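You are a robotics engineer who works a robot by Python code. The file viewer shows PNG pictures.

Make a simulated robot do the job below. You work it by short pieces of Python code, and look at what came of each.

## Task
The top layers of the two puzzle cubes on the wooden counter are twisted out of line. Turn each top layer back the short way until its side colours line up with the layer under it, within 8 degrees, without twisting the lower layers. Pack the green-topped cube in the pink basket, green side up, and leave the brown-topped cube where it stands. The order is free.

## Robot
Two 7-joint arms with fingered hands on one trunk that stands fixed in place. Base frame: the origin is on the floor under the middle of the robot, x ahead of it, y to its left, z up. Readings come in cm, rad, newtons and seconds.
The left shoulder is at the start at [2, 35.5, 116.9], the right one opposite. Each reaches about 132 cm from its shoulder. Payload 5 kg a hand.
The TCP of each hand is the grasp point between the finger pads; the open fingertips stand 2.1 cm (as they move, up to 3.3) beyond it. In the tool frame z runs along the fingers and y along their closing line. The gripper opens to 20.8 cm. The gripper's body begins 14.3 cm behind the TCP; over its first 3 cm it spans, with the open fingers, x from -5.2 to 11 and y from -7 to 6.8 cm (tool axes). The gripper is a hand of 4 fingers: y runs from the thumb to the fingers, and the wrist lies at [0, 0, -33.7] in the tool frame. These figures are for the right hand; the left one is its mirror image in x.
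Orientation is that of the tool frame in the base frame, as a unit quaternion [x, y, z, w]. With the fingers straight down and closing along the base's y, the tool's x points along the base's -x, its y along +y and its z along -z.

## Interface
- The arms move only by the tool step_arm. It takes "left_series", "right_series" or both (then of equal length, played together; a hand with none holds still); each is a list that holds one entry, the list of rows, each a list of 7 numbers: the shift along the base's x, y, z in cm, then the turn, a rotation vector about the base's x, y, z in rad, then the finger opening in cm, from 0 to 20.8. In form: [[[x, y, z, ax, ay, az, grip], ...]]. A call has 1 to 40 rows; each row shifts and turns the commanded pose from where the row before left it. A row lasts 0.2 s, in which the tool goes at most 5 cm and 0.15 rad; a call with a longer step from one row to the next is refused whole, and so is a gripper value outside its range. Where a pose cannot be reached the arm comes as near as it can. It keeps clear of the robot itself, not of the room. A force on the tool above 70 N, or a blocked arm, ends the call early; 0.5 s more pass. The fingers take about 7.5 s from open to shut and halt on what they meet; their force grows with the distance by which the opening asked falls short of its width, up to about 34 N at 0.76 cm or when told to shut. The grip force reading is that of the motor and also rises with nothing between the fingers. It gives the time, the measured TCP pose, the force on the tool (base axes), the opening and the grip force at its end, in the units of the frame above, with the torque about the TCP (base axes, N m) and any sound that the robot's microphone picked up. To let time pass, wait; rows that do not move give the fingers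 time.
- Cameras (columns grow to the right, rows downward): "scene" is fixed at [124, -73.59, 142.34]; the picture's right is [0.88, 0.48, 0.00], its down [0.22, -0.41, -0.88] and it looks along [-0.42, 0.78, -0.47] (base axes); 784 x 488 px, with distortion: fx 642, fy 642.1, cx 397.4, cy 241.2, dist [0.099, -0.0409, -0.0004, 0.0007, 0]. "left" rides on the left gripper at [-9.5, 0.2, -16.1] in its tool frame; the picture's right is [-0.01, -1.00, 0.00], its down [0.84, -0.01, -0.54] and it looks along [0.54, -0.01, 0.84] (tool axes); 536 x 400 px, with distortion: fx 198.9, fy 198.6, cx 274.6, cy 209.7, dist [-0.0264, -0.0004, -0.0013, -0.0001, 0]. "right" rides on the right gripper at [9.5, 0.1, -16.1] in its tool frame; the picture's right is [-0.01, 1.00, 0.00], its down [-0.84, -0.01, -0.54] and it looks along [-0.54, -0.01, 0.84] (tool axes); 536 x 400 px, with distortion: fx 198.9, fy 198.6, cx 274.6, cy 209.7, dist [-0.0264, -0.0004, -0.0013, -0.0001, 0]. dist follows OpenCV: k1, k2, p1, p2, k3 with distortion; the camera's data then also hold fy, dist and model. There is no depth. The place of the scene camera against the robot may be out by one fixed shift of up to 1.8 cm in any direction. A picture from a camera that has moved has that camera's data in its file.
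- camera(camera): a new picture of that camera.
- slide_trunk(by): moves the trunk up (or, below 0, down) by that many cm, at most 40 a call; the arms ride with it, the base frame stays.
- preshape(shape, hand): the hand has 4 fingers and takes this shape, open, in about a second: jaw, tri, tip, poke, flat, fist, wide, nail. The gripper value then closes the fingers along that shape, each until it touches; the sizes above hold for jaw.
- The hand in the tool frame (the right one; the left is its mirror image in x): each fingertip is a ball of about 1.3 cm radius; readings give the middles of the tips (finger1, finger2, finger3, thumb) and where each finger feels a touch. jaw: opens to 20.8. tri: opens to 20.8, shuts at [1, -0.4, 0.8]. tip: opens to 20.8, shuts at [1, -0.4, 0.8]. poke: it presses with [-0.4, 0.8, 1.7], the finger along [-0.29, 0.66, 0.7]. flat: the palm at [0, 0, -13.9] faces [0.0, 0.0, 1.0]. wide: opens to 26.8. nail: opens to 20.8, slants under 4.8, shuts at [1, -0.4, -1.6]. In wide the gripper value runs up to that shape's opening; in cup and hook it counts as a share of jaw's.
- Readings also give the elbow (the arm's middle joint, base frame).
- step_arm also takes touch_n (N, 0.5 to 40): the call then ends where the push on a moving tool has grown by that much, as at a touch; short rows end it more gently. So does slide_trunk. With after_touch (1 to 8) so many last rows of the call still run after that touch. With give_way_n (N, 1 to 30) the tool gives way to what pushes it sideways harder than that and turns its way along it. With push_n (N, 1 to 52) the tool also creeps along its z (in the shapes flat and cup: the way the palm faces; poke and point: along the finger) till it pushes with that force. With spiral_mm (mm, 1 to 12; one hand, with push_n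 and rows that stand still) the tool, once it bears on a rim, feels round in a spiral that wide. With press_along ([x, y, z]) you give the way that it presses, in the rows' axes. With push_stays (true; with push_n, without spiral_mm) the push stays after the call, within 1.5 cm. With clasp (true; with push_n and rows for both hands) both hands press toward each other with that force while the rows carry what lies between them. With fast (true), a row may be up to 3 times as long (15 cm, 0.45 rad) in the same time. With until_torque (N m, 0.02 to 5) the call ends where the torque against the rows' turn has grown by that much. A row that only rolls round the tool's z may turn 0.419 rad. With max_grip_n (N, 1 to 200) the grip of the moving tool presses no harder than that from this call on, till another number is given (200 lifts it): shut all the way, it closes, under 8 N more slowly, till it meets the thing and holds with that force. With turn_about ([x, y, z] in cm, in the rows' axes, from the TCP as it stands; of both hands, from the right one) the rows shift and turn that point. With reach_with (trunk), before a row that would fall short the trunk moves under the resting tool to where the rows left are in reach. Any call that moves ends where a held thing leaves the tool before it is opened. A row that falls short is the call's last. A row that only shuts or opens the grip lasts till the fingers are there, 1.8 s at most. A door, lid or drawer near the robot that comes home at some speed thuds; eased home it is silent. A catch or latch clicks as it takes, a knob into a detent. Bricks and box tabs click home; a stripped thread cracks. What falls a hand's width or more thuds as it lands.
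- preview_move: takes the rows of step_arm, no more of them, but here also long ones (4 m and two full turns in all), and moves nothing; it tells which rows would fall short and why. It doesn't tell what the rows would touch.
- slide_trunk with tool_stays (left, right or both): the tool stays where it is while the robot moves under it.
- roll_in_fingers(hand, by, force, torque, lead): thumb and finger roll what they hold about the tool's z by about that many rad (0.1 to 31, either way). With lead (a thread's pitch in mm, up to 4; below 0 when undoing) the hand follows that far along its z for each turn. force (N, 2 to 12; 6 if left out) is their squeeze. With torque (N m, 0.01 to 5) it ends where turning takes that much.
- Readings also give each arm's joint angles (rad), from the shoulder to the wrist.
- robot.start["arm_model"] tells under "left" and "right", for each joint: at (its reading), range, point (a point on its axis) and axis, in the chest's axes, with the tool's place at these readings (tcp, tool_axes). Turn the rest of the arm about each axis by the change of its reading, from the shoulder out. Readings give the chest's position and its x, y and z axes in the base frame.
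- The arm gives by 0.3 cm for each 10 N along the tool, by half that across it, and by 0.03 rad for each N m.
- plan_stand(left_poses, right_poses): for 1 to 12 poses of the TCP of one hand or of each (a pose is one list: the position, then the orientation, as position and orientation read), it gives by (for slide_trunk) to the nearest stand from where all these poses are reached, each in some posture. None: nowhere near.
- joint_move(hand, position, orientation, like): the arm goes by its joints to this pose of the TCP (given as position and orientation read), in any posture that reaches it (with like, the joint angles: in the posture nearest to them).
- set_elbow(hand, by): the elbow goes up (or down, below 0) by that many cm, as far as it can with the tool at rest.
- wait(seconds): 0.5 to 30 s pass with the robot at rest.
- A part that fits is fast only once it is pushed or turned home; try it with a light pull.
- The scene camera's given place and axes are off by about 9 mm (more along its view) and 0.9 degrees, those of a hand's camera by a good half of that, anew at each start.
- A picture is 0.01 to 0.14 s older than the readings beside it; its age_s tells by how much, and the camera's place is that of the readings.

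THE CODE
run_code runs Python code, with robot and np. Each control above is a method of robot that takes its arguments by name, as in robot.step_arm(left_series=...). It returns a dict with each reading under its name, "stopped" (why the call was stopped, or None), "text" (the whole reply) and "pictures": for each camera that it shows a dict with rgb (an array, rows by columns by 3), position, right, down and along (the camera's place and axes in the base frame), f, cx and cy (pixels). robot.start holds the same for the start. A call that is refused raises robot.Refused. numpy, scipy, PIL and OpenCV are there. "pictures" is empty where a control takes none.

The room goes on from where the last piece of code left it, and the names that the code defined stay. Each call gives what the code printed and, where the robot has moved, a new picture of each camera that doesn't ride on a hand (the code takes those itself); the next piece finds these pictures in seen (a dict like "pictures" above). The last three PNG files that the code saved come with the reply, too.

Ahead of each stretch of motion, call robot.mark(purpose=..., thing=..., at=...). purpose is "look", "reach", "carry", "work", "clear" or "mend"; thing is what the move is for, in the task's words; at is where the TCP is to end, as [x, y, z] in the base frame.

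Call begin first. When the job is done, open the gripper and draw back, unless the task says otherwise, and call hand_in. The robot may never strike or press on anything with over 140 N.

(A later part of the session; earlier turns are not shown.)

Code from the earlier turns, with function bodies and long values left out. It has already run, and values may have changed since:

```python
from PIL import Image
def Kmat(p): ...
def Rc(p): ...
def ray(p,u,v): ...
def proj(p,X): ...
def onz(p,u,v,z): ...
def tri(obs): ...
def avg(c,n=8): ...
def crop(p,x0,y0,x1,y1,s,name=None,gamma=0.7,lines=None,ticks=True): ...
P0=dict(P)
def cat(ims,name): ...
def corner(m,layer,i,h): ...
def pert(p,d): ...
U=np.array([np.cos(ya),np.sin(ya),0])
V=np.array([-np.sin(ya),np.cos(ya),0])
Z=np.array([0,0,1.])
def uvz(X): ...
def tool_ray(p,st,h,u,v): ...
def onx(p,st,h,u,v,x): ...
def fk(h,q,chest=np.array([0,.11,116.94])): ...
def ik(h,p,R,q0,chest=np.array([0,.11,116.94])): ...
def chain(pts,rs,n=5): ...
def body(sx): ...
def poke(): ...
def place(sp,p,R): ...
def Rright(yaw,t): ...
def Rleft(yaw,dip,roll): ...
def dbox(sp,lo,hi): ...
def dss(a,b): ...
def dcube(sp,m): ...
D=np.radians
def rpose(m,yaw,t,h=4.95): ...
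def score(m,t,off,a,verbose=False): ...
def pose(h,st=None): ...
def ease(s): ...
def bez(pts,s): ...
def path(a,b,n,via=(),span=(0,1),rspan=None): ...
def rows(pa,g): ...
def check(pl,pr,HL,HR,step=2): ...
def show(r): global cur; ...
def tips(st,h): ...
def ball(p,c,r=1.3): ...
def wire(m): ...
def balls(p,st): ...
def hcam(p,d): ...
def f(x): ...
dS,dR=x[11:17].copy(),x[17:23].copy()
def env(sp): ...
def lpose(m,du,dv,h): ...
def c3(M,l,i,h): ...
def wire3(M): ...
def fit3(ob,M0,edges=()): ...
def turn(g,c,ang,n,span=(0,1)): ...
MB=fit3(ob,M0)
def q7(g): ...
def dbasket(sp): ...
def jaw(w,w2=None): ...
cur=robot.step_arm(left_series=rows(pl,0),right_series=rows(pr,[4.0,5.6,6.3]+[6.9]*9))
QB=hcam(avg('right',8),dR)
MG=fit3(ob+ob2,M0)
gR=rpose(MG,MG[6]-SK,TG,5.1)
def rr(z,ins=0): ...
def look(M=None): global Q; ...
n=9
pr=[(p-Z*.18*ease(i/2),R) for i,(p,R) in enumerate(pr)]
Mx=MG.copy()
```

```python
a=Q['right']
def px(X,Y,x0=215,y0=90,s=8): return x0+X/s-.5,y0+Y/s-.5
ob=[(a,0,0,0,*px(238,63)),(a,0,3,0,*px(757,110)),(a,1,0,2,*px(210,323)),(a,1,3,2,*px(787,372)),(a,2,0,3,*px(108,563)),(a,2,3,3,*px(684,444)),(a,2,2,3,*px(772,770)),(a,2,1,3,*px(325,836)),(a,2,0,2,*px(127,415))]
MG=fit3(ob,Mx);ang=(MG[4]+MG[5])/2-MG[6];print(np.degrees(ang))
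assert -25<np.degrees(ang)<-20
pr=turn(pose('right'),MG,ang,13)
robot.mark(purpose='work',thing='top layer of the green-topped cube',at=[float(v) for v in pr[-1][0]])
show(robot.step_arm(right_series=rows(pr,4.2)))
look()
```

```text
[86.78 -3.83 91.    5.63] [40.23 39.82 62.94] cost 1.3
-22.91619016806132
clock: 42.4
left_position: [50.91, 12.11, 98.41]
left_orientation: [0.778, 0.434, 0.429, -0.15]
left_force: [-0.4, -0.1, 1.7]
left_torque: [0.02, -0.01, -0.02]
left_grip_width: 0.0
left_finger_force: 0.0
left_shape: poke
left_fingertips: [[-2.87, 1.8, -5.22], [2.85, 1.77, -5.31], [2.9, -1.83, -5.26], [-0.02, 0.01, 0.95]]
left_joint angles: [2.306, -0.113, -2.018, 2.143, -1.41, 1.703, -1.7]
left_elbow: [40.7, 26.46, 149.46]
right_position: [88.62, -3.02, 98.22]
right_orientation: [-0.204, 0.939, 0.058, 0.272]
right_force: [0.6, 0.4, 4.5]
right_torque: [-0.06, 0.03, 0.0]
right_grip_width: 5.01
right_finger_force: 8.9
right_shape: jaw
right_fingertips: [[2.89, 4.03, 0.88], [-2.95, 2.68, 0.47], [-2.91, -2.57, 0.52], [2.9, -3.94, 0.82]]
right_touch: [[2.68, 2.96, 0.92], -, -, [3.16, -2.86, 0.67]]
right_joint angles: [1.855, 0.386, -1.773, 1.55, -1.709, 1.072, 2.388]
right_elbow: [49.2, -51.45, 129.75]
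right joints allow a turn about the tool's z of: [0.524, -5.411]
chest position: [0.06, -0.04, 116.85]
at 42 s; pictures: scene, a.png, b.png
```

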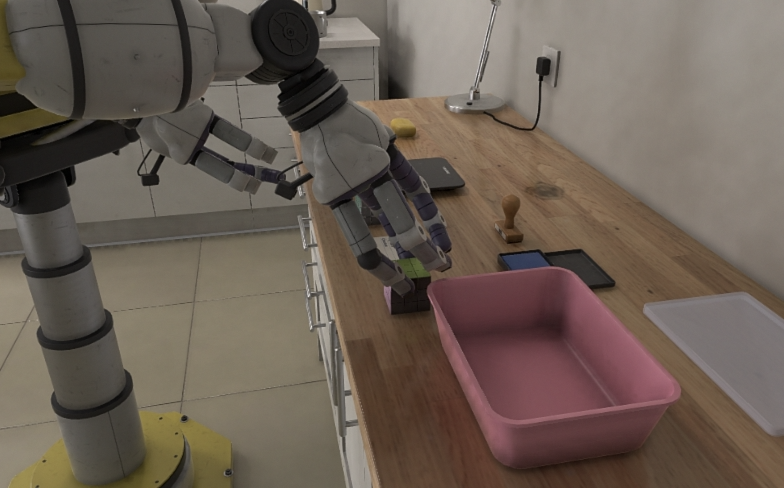

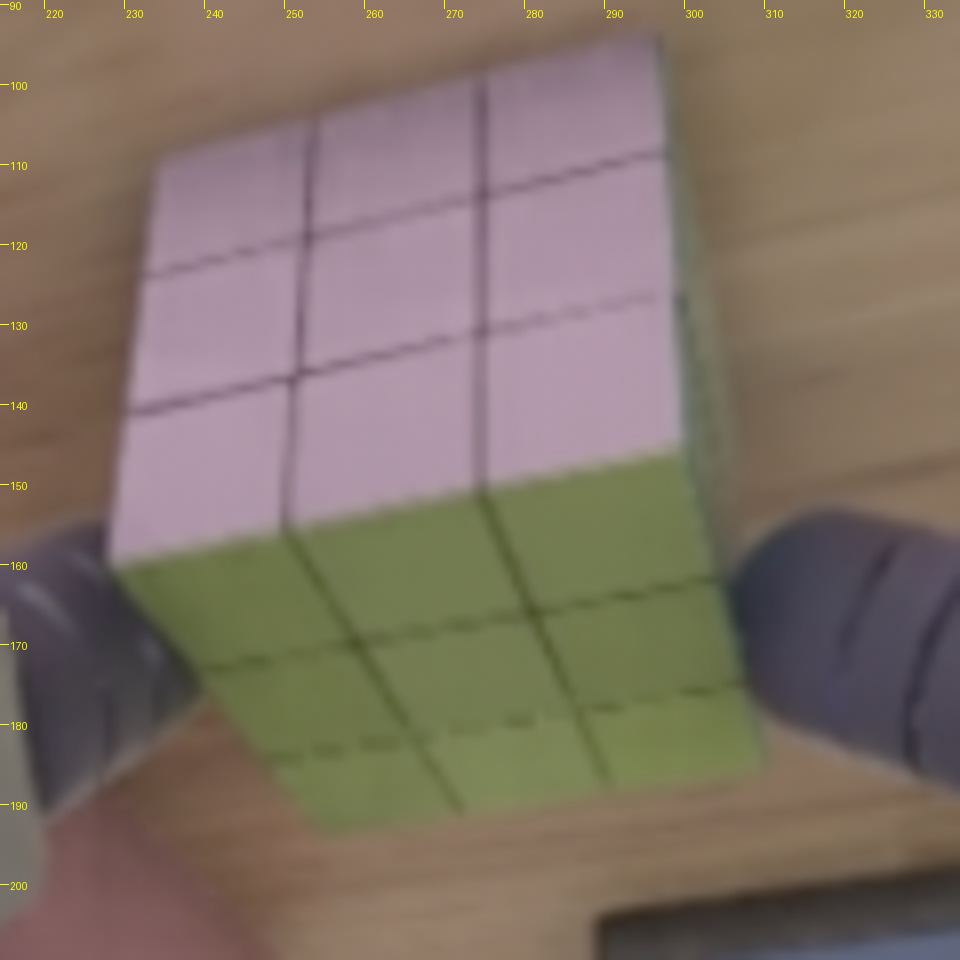

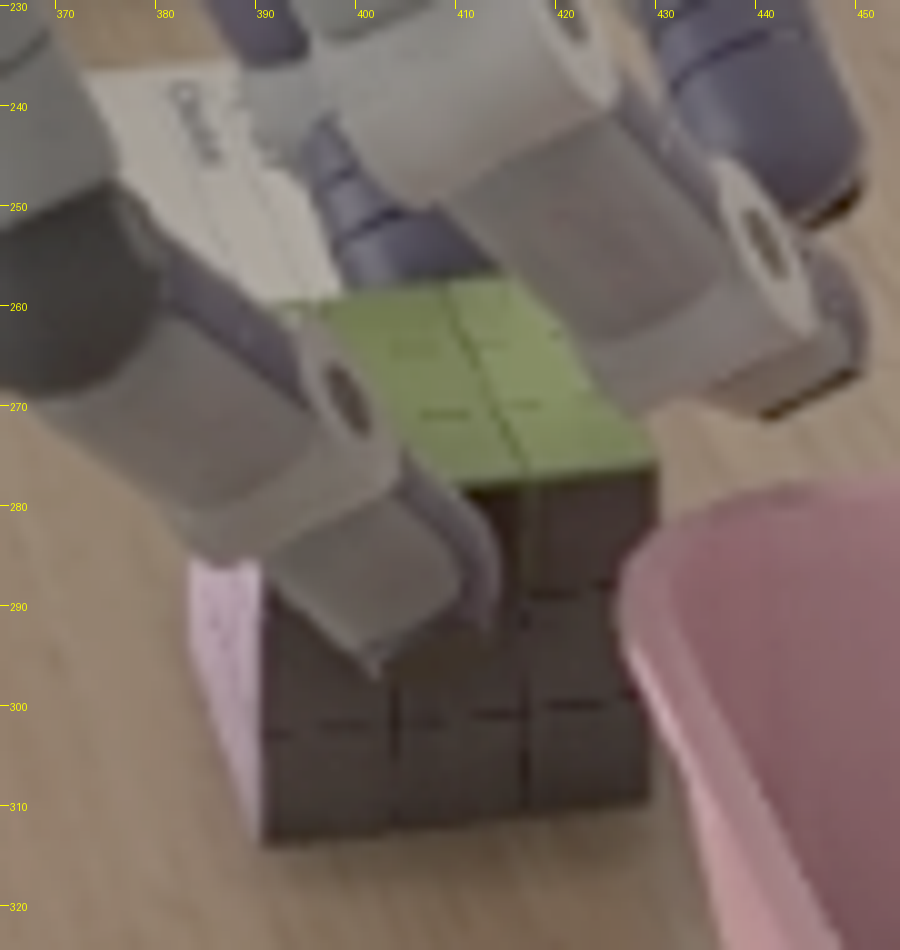

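```python
g0=pose('right');c0=np.array([86.7,-3.75,91.0]);c1=71.3*U-79.8*V+91.0*Z
g1=(g0[0]+c1-c0+1.6*Z,g0[1]);n=26
pr=path(g0,g1,n,via=[g0[0]+12*Z,g0[0]+15*Z,g0[0]+15*Z,g1[0]+12*Z,g1[0]+10*Z])
cs=np.array([np.r_[c0+i*2.8*U+j*2.8*V+k*Z,0] for i in(-1,0,1) for j in(-1,0,1) for k in(0,2.8)])
cl=np.array([[dbasket(cs+np.r_[p-g0[0],0]).min(),dbasket(place(jaw(5.4,2.7),p,R)).min(),p[2]-g0[0][2]] for p,R in pr]);print(cl.T)
print('open',dbasket(place(jaw(7),g1[0]-1.3*Z,g1[1])).min(),np.linalg.norm(np.array(rows(pr,0)[0])[:,:3],axis=1).max())
pv=robot.preview_move(right_series=rows(pr,4.2))['text'];print(pv)
if pv.startswith('every row') and cl[:,0].min()>1.8 and cl[:,1].min()>.9:
    robot.mark(purpose='carry',thing='green-topped cube',at=[float(v) for v in g1[0]-1.3*Z])
    show(robot.step_arm(right_series=rows(pr,4.2)))
    p=avg('right',4);crop(p,0,0,536,400,2,'r.png',gamma=.8,ticks=False)
```

```text
[[ 6.25  6.18  6.02  5.77  5.46  5.32  5.27  5.21  5.41  5.62  5.68  5.59  5.5   5.53  5.33  4.9   4.63  4.68  4.56  4.55  4.62  4.52  4.32  4.09  3.91  3.77
   3.71]
 [ 1.21  1.43  2.09  3.11  3.96  4.52  5.45  6.52  7.5   8.26  8.75  9.01  9.18  9.28  9.24  8.6   7.99  7.57  7.3   6.91  6.19  5.24  4.31  3.58  3.04  2.69
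   2.54]
 [ 0.    0.31  1.17  2.48  4.07  5.8   7.54  9.17 10.59 11.77 12.66 13.26 13.58 13.63 13.43 13.   12.35 11.49 10.44  9.21  7.84  6.4   4.97  3.66  2.58  1.86
   1.6 ]]
open 1.5214357864078876 2.575390433899434
every row is in reach
right fingertips at the last pose, as now bent (base frame): [[104.8, -9.6, 97.4], [109.6, -8.8, 100.7], [111.8, -13.6, 100.7], [108.0, -16.8, 97.4]]
clock: 48.1
left_position: [50.92, 12.11, 98.41]
left_orientation: [0.779, 0.433, 0.429, -0.15]
left_force: [-0.2, 0.2, -0.7]
left_torque: [0.0, 0.01, 0.01]
left_grip_width: 0.0
left_finger_force: 0.0
left_shape: poke
left_fingertips: [[-2.87, 1.8, -5.22], [2.85, 1.77, -5.31], [2.9, -1.83, -5.26], [-0.02, 0.01, 0.95]]
left_joint angles: [2.304, -0.115, -2.018, 2.143, -1.41, 1.703, -1.698]
left_elbow: [40.7, 26.46, 149.46]
right_position: [108.31, -12.31, 99.64]
right_orientation: [-0.204, 0.938, 0.058, 0.274]
right_force: [-0.2, 0.3, -0.9]
right_torque: [0.0, 0.02, -0.02]
right_grip_width: 4.96
right_finger_force: 9.2
right_shape: jaw
right_fingertips: [[2.89, 4.03, 0.88], [-2.95, 2.68, 0.47], [-2.91, -2.57, 0.52], [2.9, -3.94, 0.82]]
right_touch: [[2.68, 3.0, 1.0], -, -, [3.19, -2.89, 0.74]]
right_joint angles: [1.745, 0.246, -1.691, 0.881, -1.52, 1.068, 1.805]
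right_elbow: [51.74, -44.59, 125.14]
right joints allow a turn about the tool's z of: [1.222, -4.712]
chest position: [0.07, -0.04, 116.88]
at 48 s; pictures: scene, r.png
```

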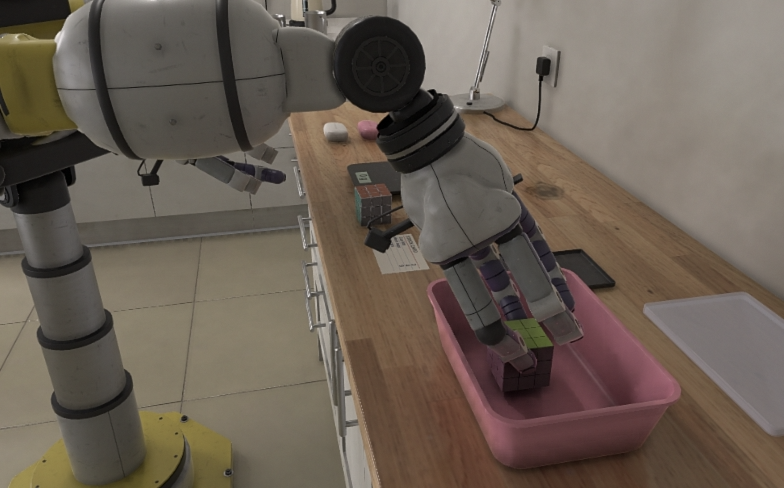

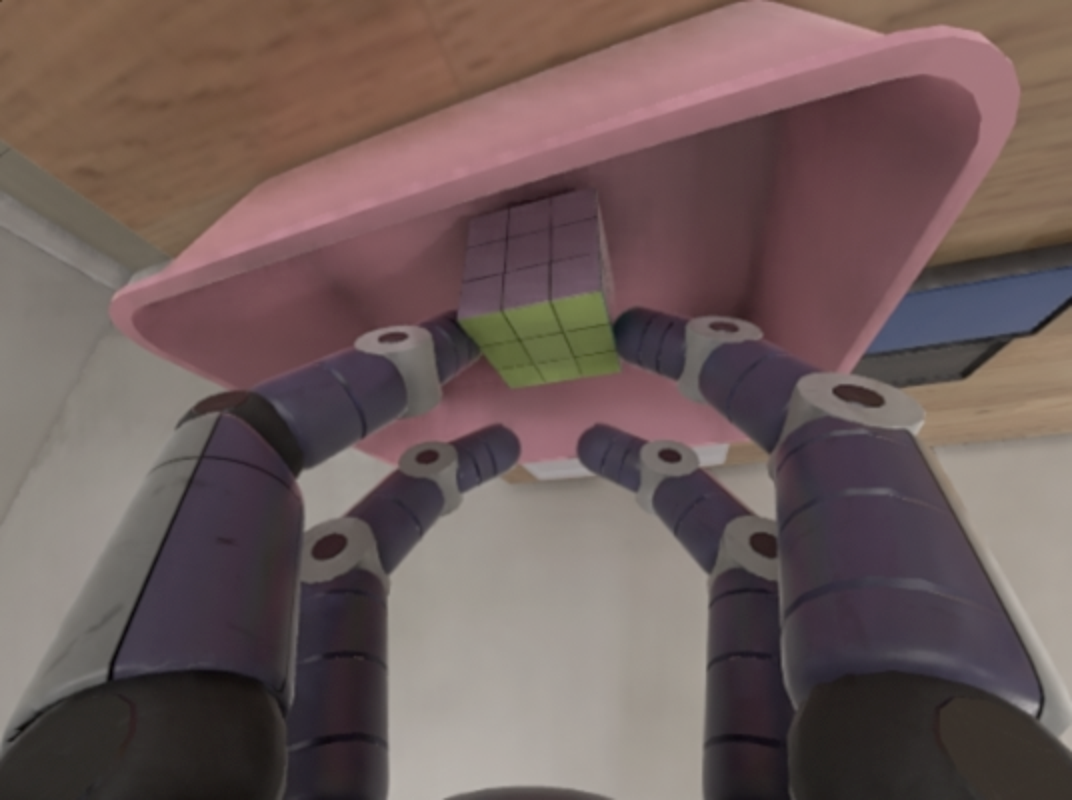

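```python
show(robot.step_arm(right_series=[[[0,0,-.3,0,0,0,4.2]]*2+[[0,0,-.15,0,0,0,4.2]]*7],touch_n=2))
p=avg('right',4);crop(p,190,70,360,220,6,'r.png',gamma=.6,ticks=False)
```

```text
clock: 50.0
left_position: [50.93, 12.1, 98.4]
left_orientation: [0.779, 0.433, 0.429, -0.15]
left_force: [0.0, -0.1, 0.5]
left_torque: [0.01, -0.02, -0.03]
left_grip_width: 0.0
left_finger_force: 0.0
left_shape: poke
left_fingertips: [[-2.87, 1.8, -5.22], [2.85, 1.77, -5.31], [2.9, -1.83, -5.26], [-0.02, 0.01, 0.95]]
left_joint angles: [2.304, -0.115, -2.018, 2.143, -1.41, 1.703, -1.698]
left_elbow: [40.7, 26.46, 149.46]
right_position: [108.29, -12.48, 98.48]
right_orientation: [-0.204, 0.939, 0.057, 0.273]
right_force: [0.6, -0.4, 0.6]
right_torque: [-0.01, 0.03, -0.01]
right_grip_width: 4.96
right_finger_force: 9.0
right_shape: jaw
right_fingertips: [[2.89, 4.03, 0.88], [-2.95, 2.68, 0.47], [-2.91, -2.57, 0.52], [2.9, -3.94, 0.82]]
right_touch: [[2.81, 3.02, 1.03], -, -, [3.22, -2.95, 0.71]]
right_joint angles: [1.737, 0.25, -1.693, 0.888, -1.525, 1.059, 1.808]
right_elbow: [51.73, -44.78, 124.62]
right joints allow a turn about the tool's z of: [1.222, -4.712]
chest position: [0.07, -0.04, 116.88]
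stopped in row 7 (right hand): the force on the tool changed by as much as was asked; the commanded pose now lies on the row's line, as far along as the tool got
at 50 s; pictures: scene, r.png
```

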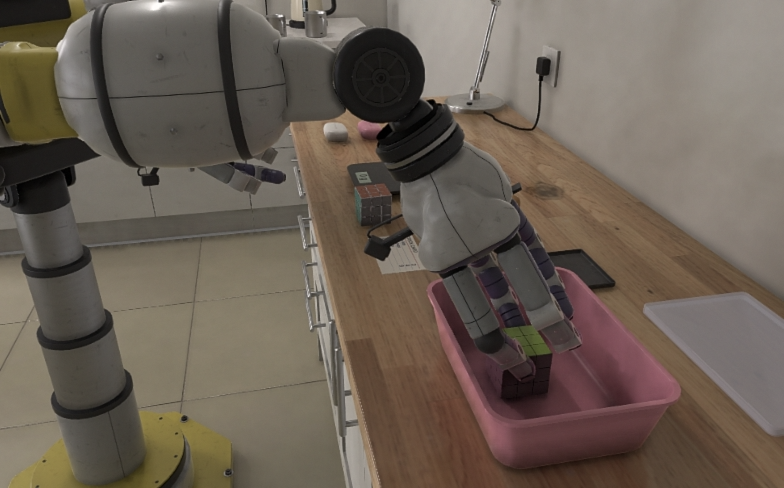

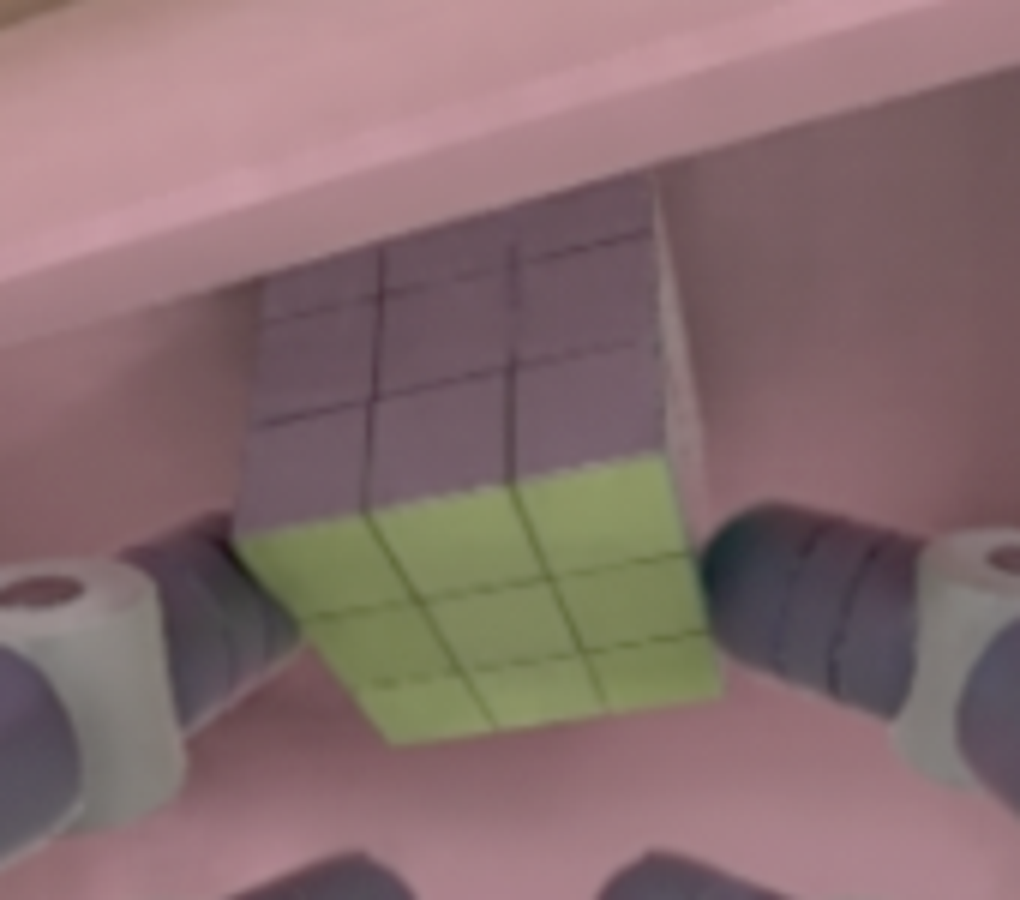

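```python
g0=pose('right');g1=(g0[0]+[-9,-3,19],g0[1]);n=18
pr=path(g0,g1,n,via=[g0[0]+7*Z,g0[0]+13*Z],span=(3/18,1))
g=np.r_[6.0,6.9,6.9,[6.9]*7,np.linspace(7.4,11,8)]
print([round(float(dbasket(place(jaw(w),*p)).min()),1) for p,w in zip(pr[1:],g)])
pv=robot.preview_move(right_series=rows(pr,g))['text'];print(pv)
if pv.startswith('every row'):
    robot.mark(purpose='clear',thing='green-topped cube',at=[float(v) for v in g1[0]])
    show(robot.step_arm(right_series=rows(pr,g)))
F={c:avg(c,10) for c in('scene','left','right')}
cat([crop(F['scene'],345,175,400,235,10),crop(F['scene'],485,315,565,410,8)],'a.png')
crop(F['right'],0,0,536,400,2,'r.png',gamma=.8,ticks=False)
```

```text
[1.7, 1.7, 1.7, 1.8, 2.2, 2.7, 3.4, 4.5, 5.9, 7.1, 8.1, 9.3, 10.5, 11.8, 13.0, 14.0, 14.6, 14.8]
every row is in reach
right fingertips at the last pose, as now bent (base frame): [[95.7, -12.6, 115.4], [100.6, -11.8, 118.7], [102.8, -16.6, 118.7], [99.0, -19.8, 115.4]]
clock: 54.9
left_position: [50.92, 12.1, 98.41]
left_orientation: [0.779, 0.433, 0.429, -0.15]
left_force: [0.5, 0.5, 0.8]
left_torque: [-0.01, -0.02, 0.01]
left_grip_width: 0.0
left_finger_force: 0.1
left_shape: poke
left_fingertips: [[-2.87, 1.8, -5.22], [2.85, 1.77, -5.31], [2.9, -1.83, -5.26], [-0.02, 0.01, 0.95]]
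left_joint angles: [2.304, -0.113, -2.018, 2.143, -1.41, 1.703, -1.698]
left_elbow: [40.7, 26.46, 149.46]
right_position: [99.2, -15.43, 117.7]
right_orientation: [-0.203, 0.938, 0.056, 0.274]
right_force: [-1.3, -0.9, -0.1]
right_torque: [-0.01, 0.02, 0.03]
right_grip_width: 10.89
right_finger_force: 0.0
right_shape: jaw
right_fingertips: [[2.98, 6.76, 0.78], [-2.86, 6.68, 0.78], [-2.96, -6.73, 0.82], [2.92, -6.75, 0.81]]
right_joint angles: [1.95, 0.393, -1.63, 1.131, -1.48, 1.262, 1.913]
right_elbow: [47.06, -51.67, 134.55]
right joints allow a turn about the tool's z of: [1.047, -4.887]
chest position: [0.07, -0.05, 116.88]
at 55 s; pictures: scene, a.png, r.png
```

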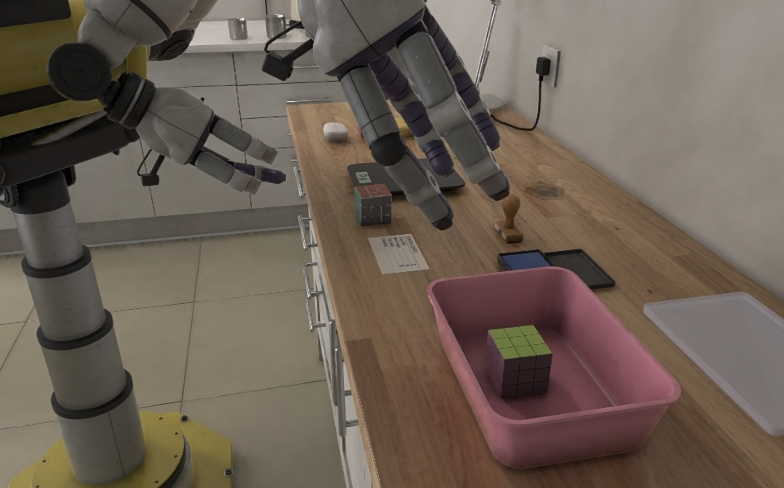

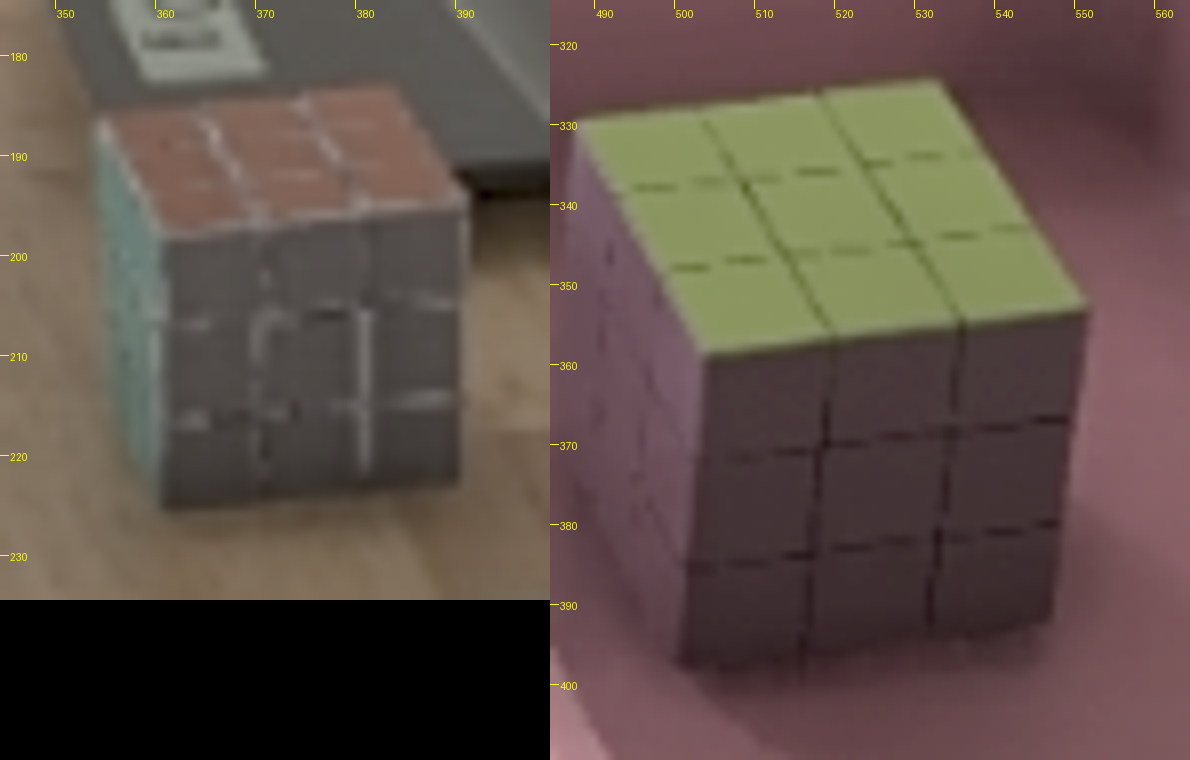

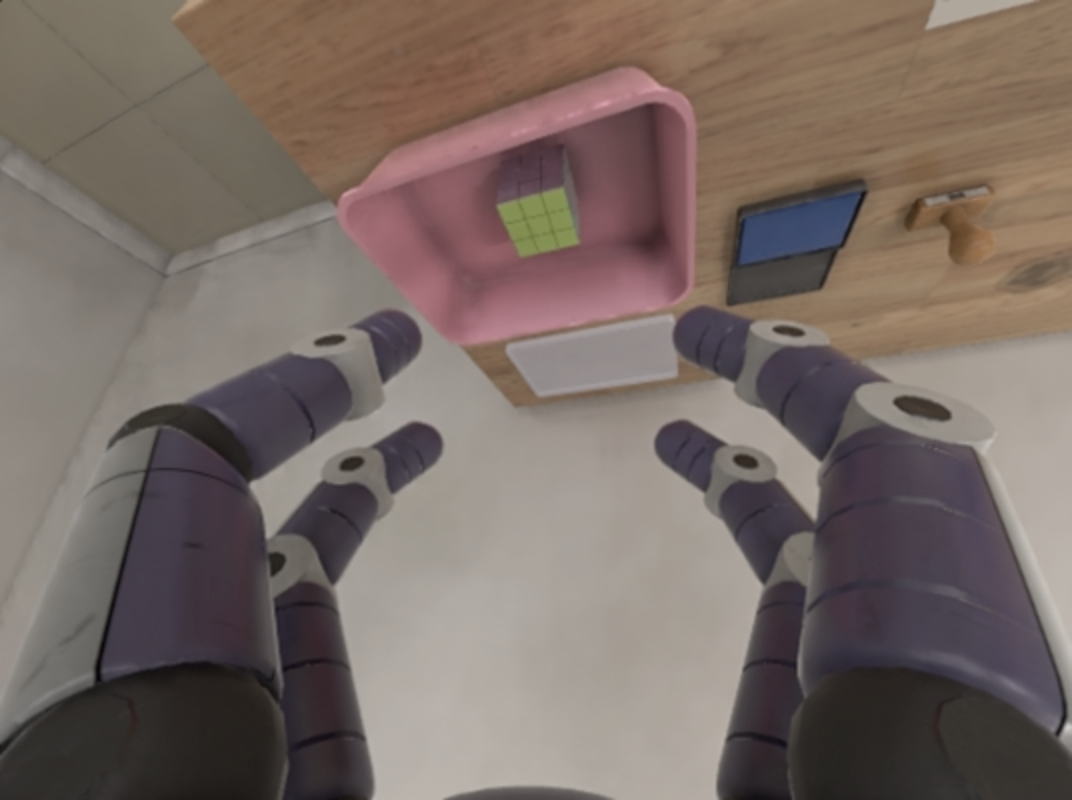

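```python
b=pert(F['scene'],dS)
pb=lambda X,Y:px(X,Y,345,175,10);pg=lambda X,Y:px(X-550,Y,485,315,8);pq=lambda X,Y:px(X-550,Y,225,95,6)
fit3([(b,2,3,3,*pb(95,118)),(b,2,0,3,*pb(163,238)),(b,2,1,3,*pb(469,200)),(b,2,2,3,*pb(393,85)),(b,0,0,0,*pb(160,514)),(b,0,1,0,*pb(460,485)),(b,1,0,1,*pb(160,425)),(b,1,1,1,*pb(463,395)),(b,1,0,2,*pb(160,330)),(b,1,1,2,*pb(464,298)),
 (QB,2,0,3,*pq(651,200)),(QB,2,3,3,*pq(1005,185)),(QB,2,2,3,*pq(1001,510)),(QB,2,1,3,*pq(686,518)),(QB,0,0,0,*pq(698,132)),(QB,0,3,0,*pq(977,130))],MB)
fit3([(b,2,3,3,*pg(572,121)),(b,2,0,3,*pg(705,355)),(b,2,1,3,*pg(1091,305)),(b,2,2,3,*pg(938,78)),(b,0,0,0,*pg(678,668)),(b,0,1,0,*pg(1053,620)),(b,1,0,1,*pg(686,569)),(b,1,1,1,*pg(1064,521)),(b,1,0,2,*pg(695,463)),(b,1,1,2,*pg(1076,417))],np.r_[c1[:2],91.3,5.62,[D(40)]*3])
df=np.abs(F['scene']['rgb'].astype(float)-P0['scene']['rgb']).max(2);Image.fromarray(np.clip(df*4,0,255).astype(np.uint8)).save('d.png')
```

```text
[68.15 17.99 90.94  5.6 ] [41.76 43.15 43.46] cost 14.0
[106.27 -13.38  91.28   5.6 ] [39.62 39.39 39.84] cost 2.0
at 55 s; pictures: d.png
```

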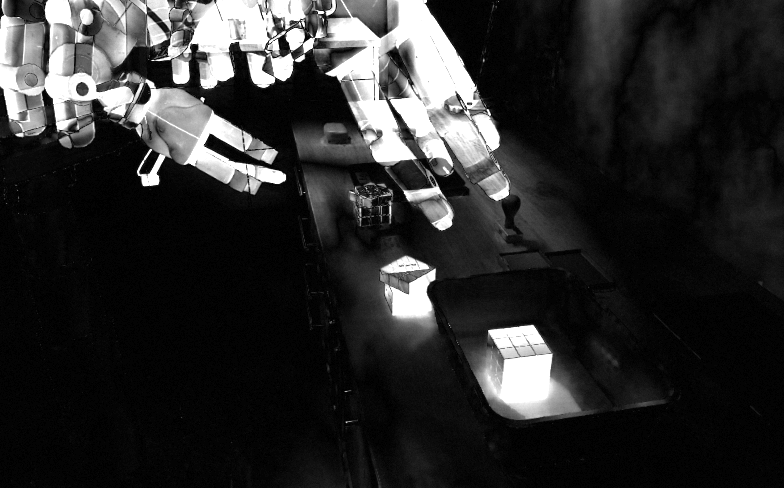

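Request:
hand_in()

```text
Handed in.
```

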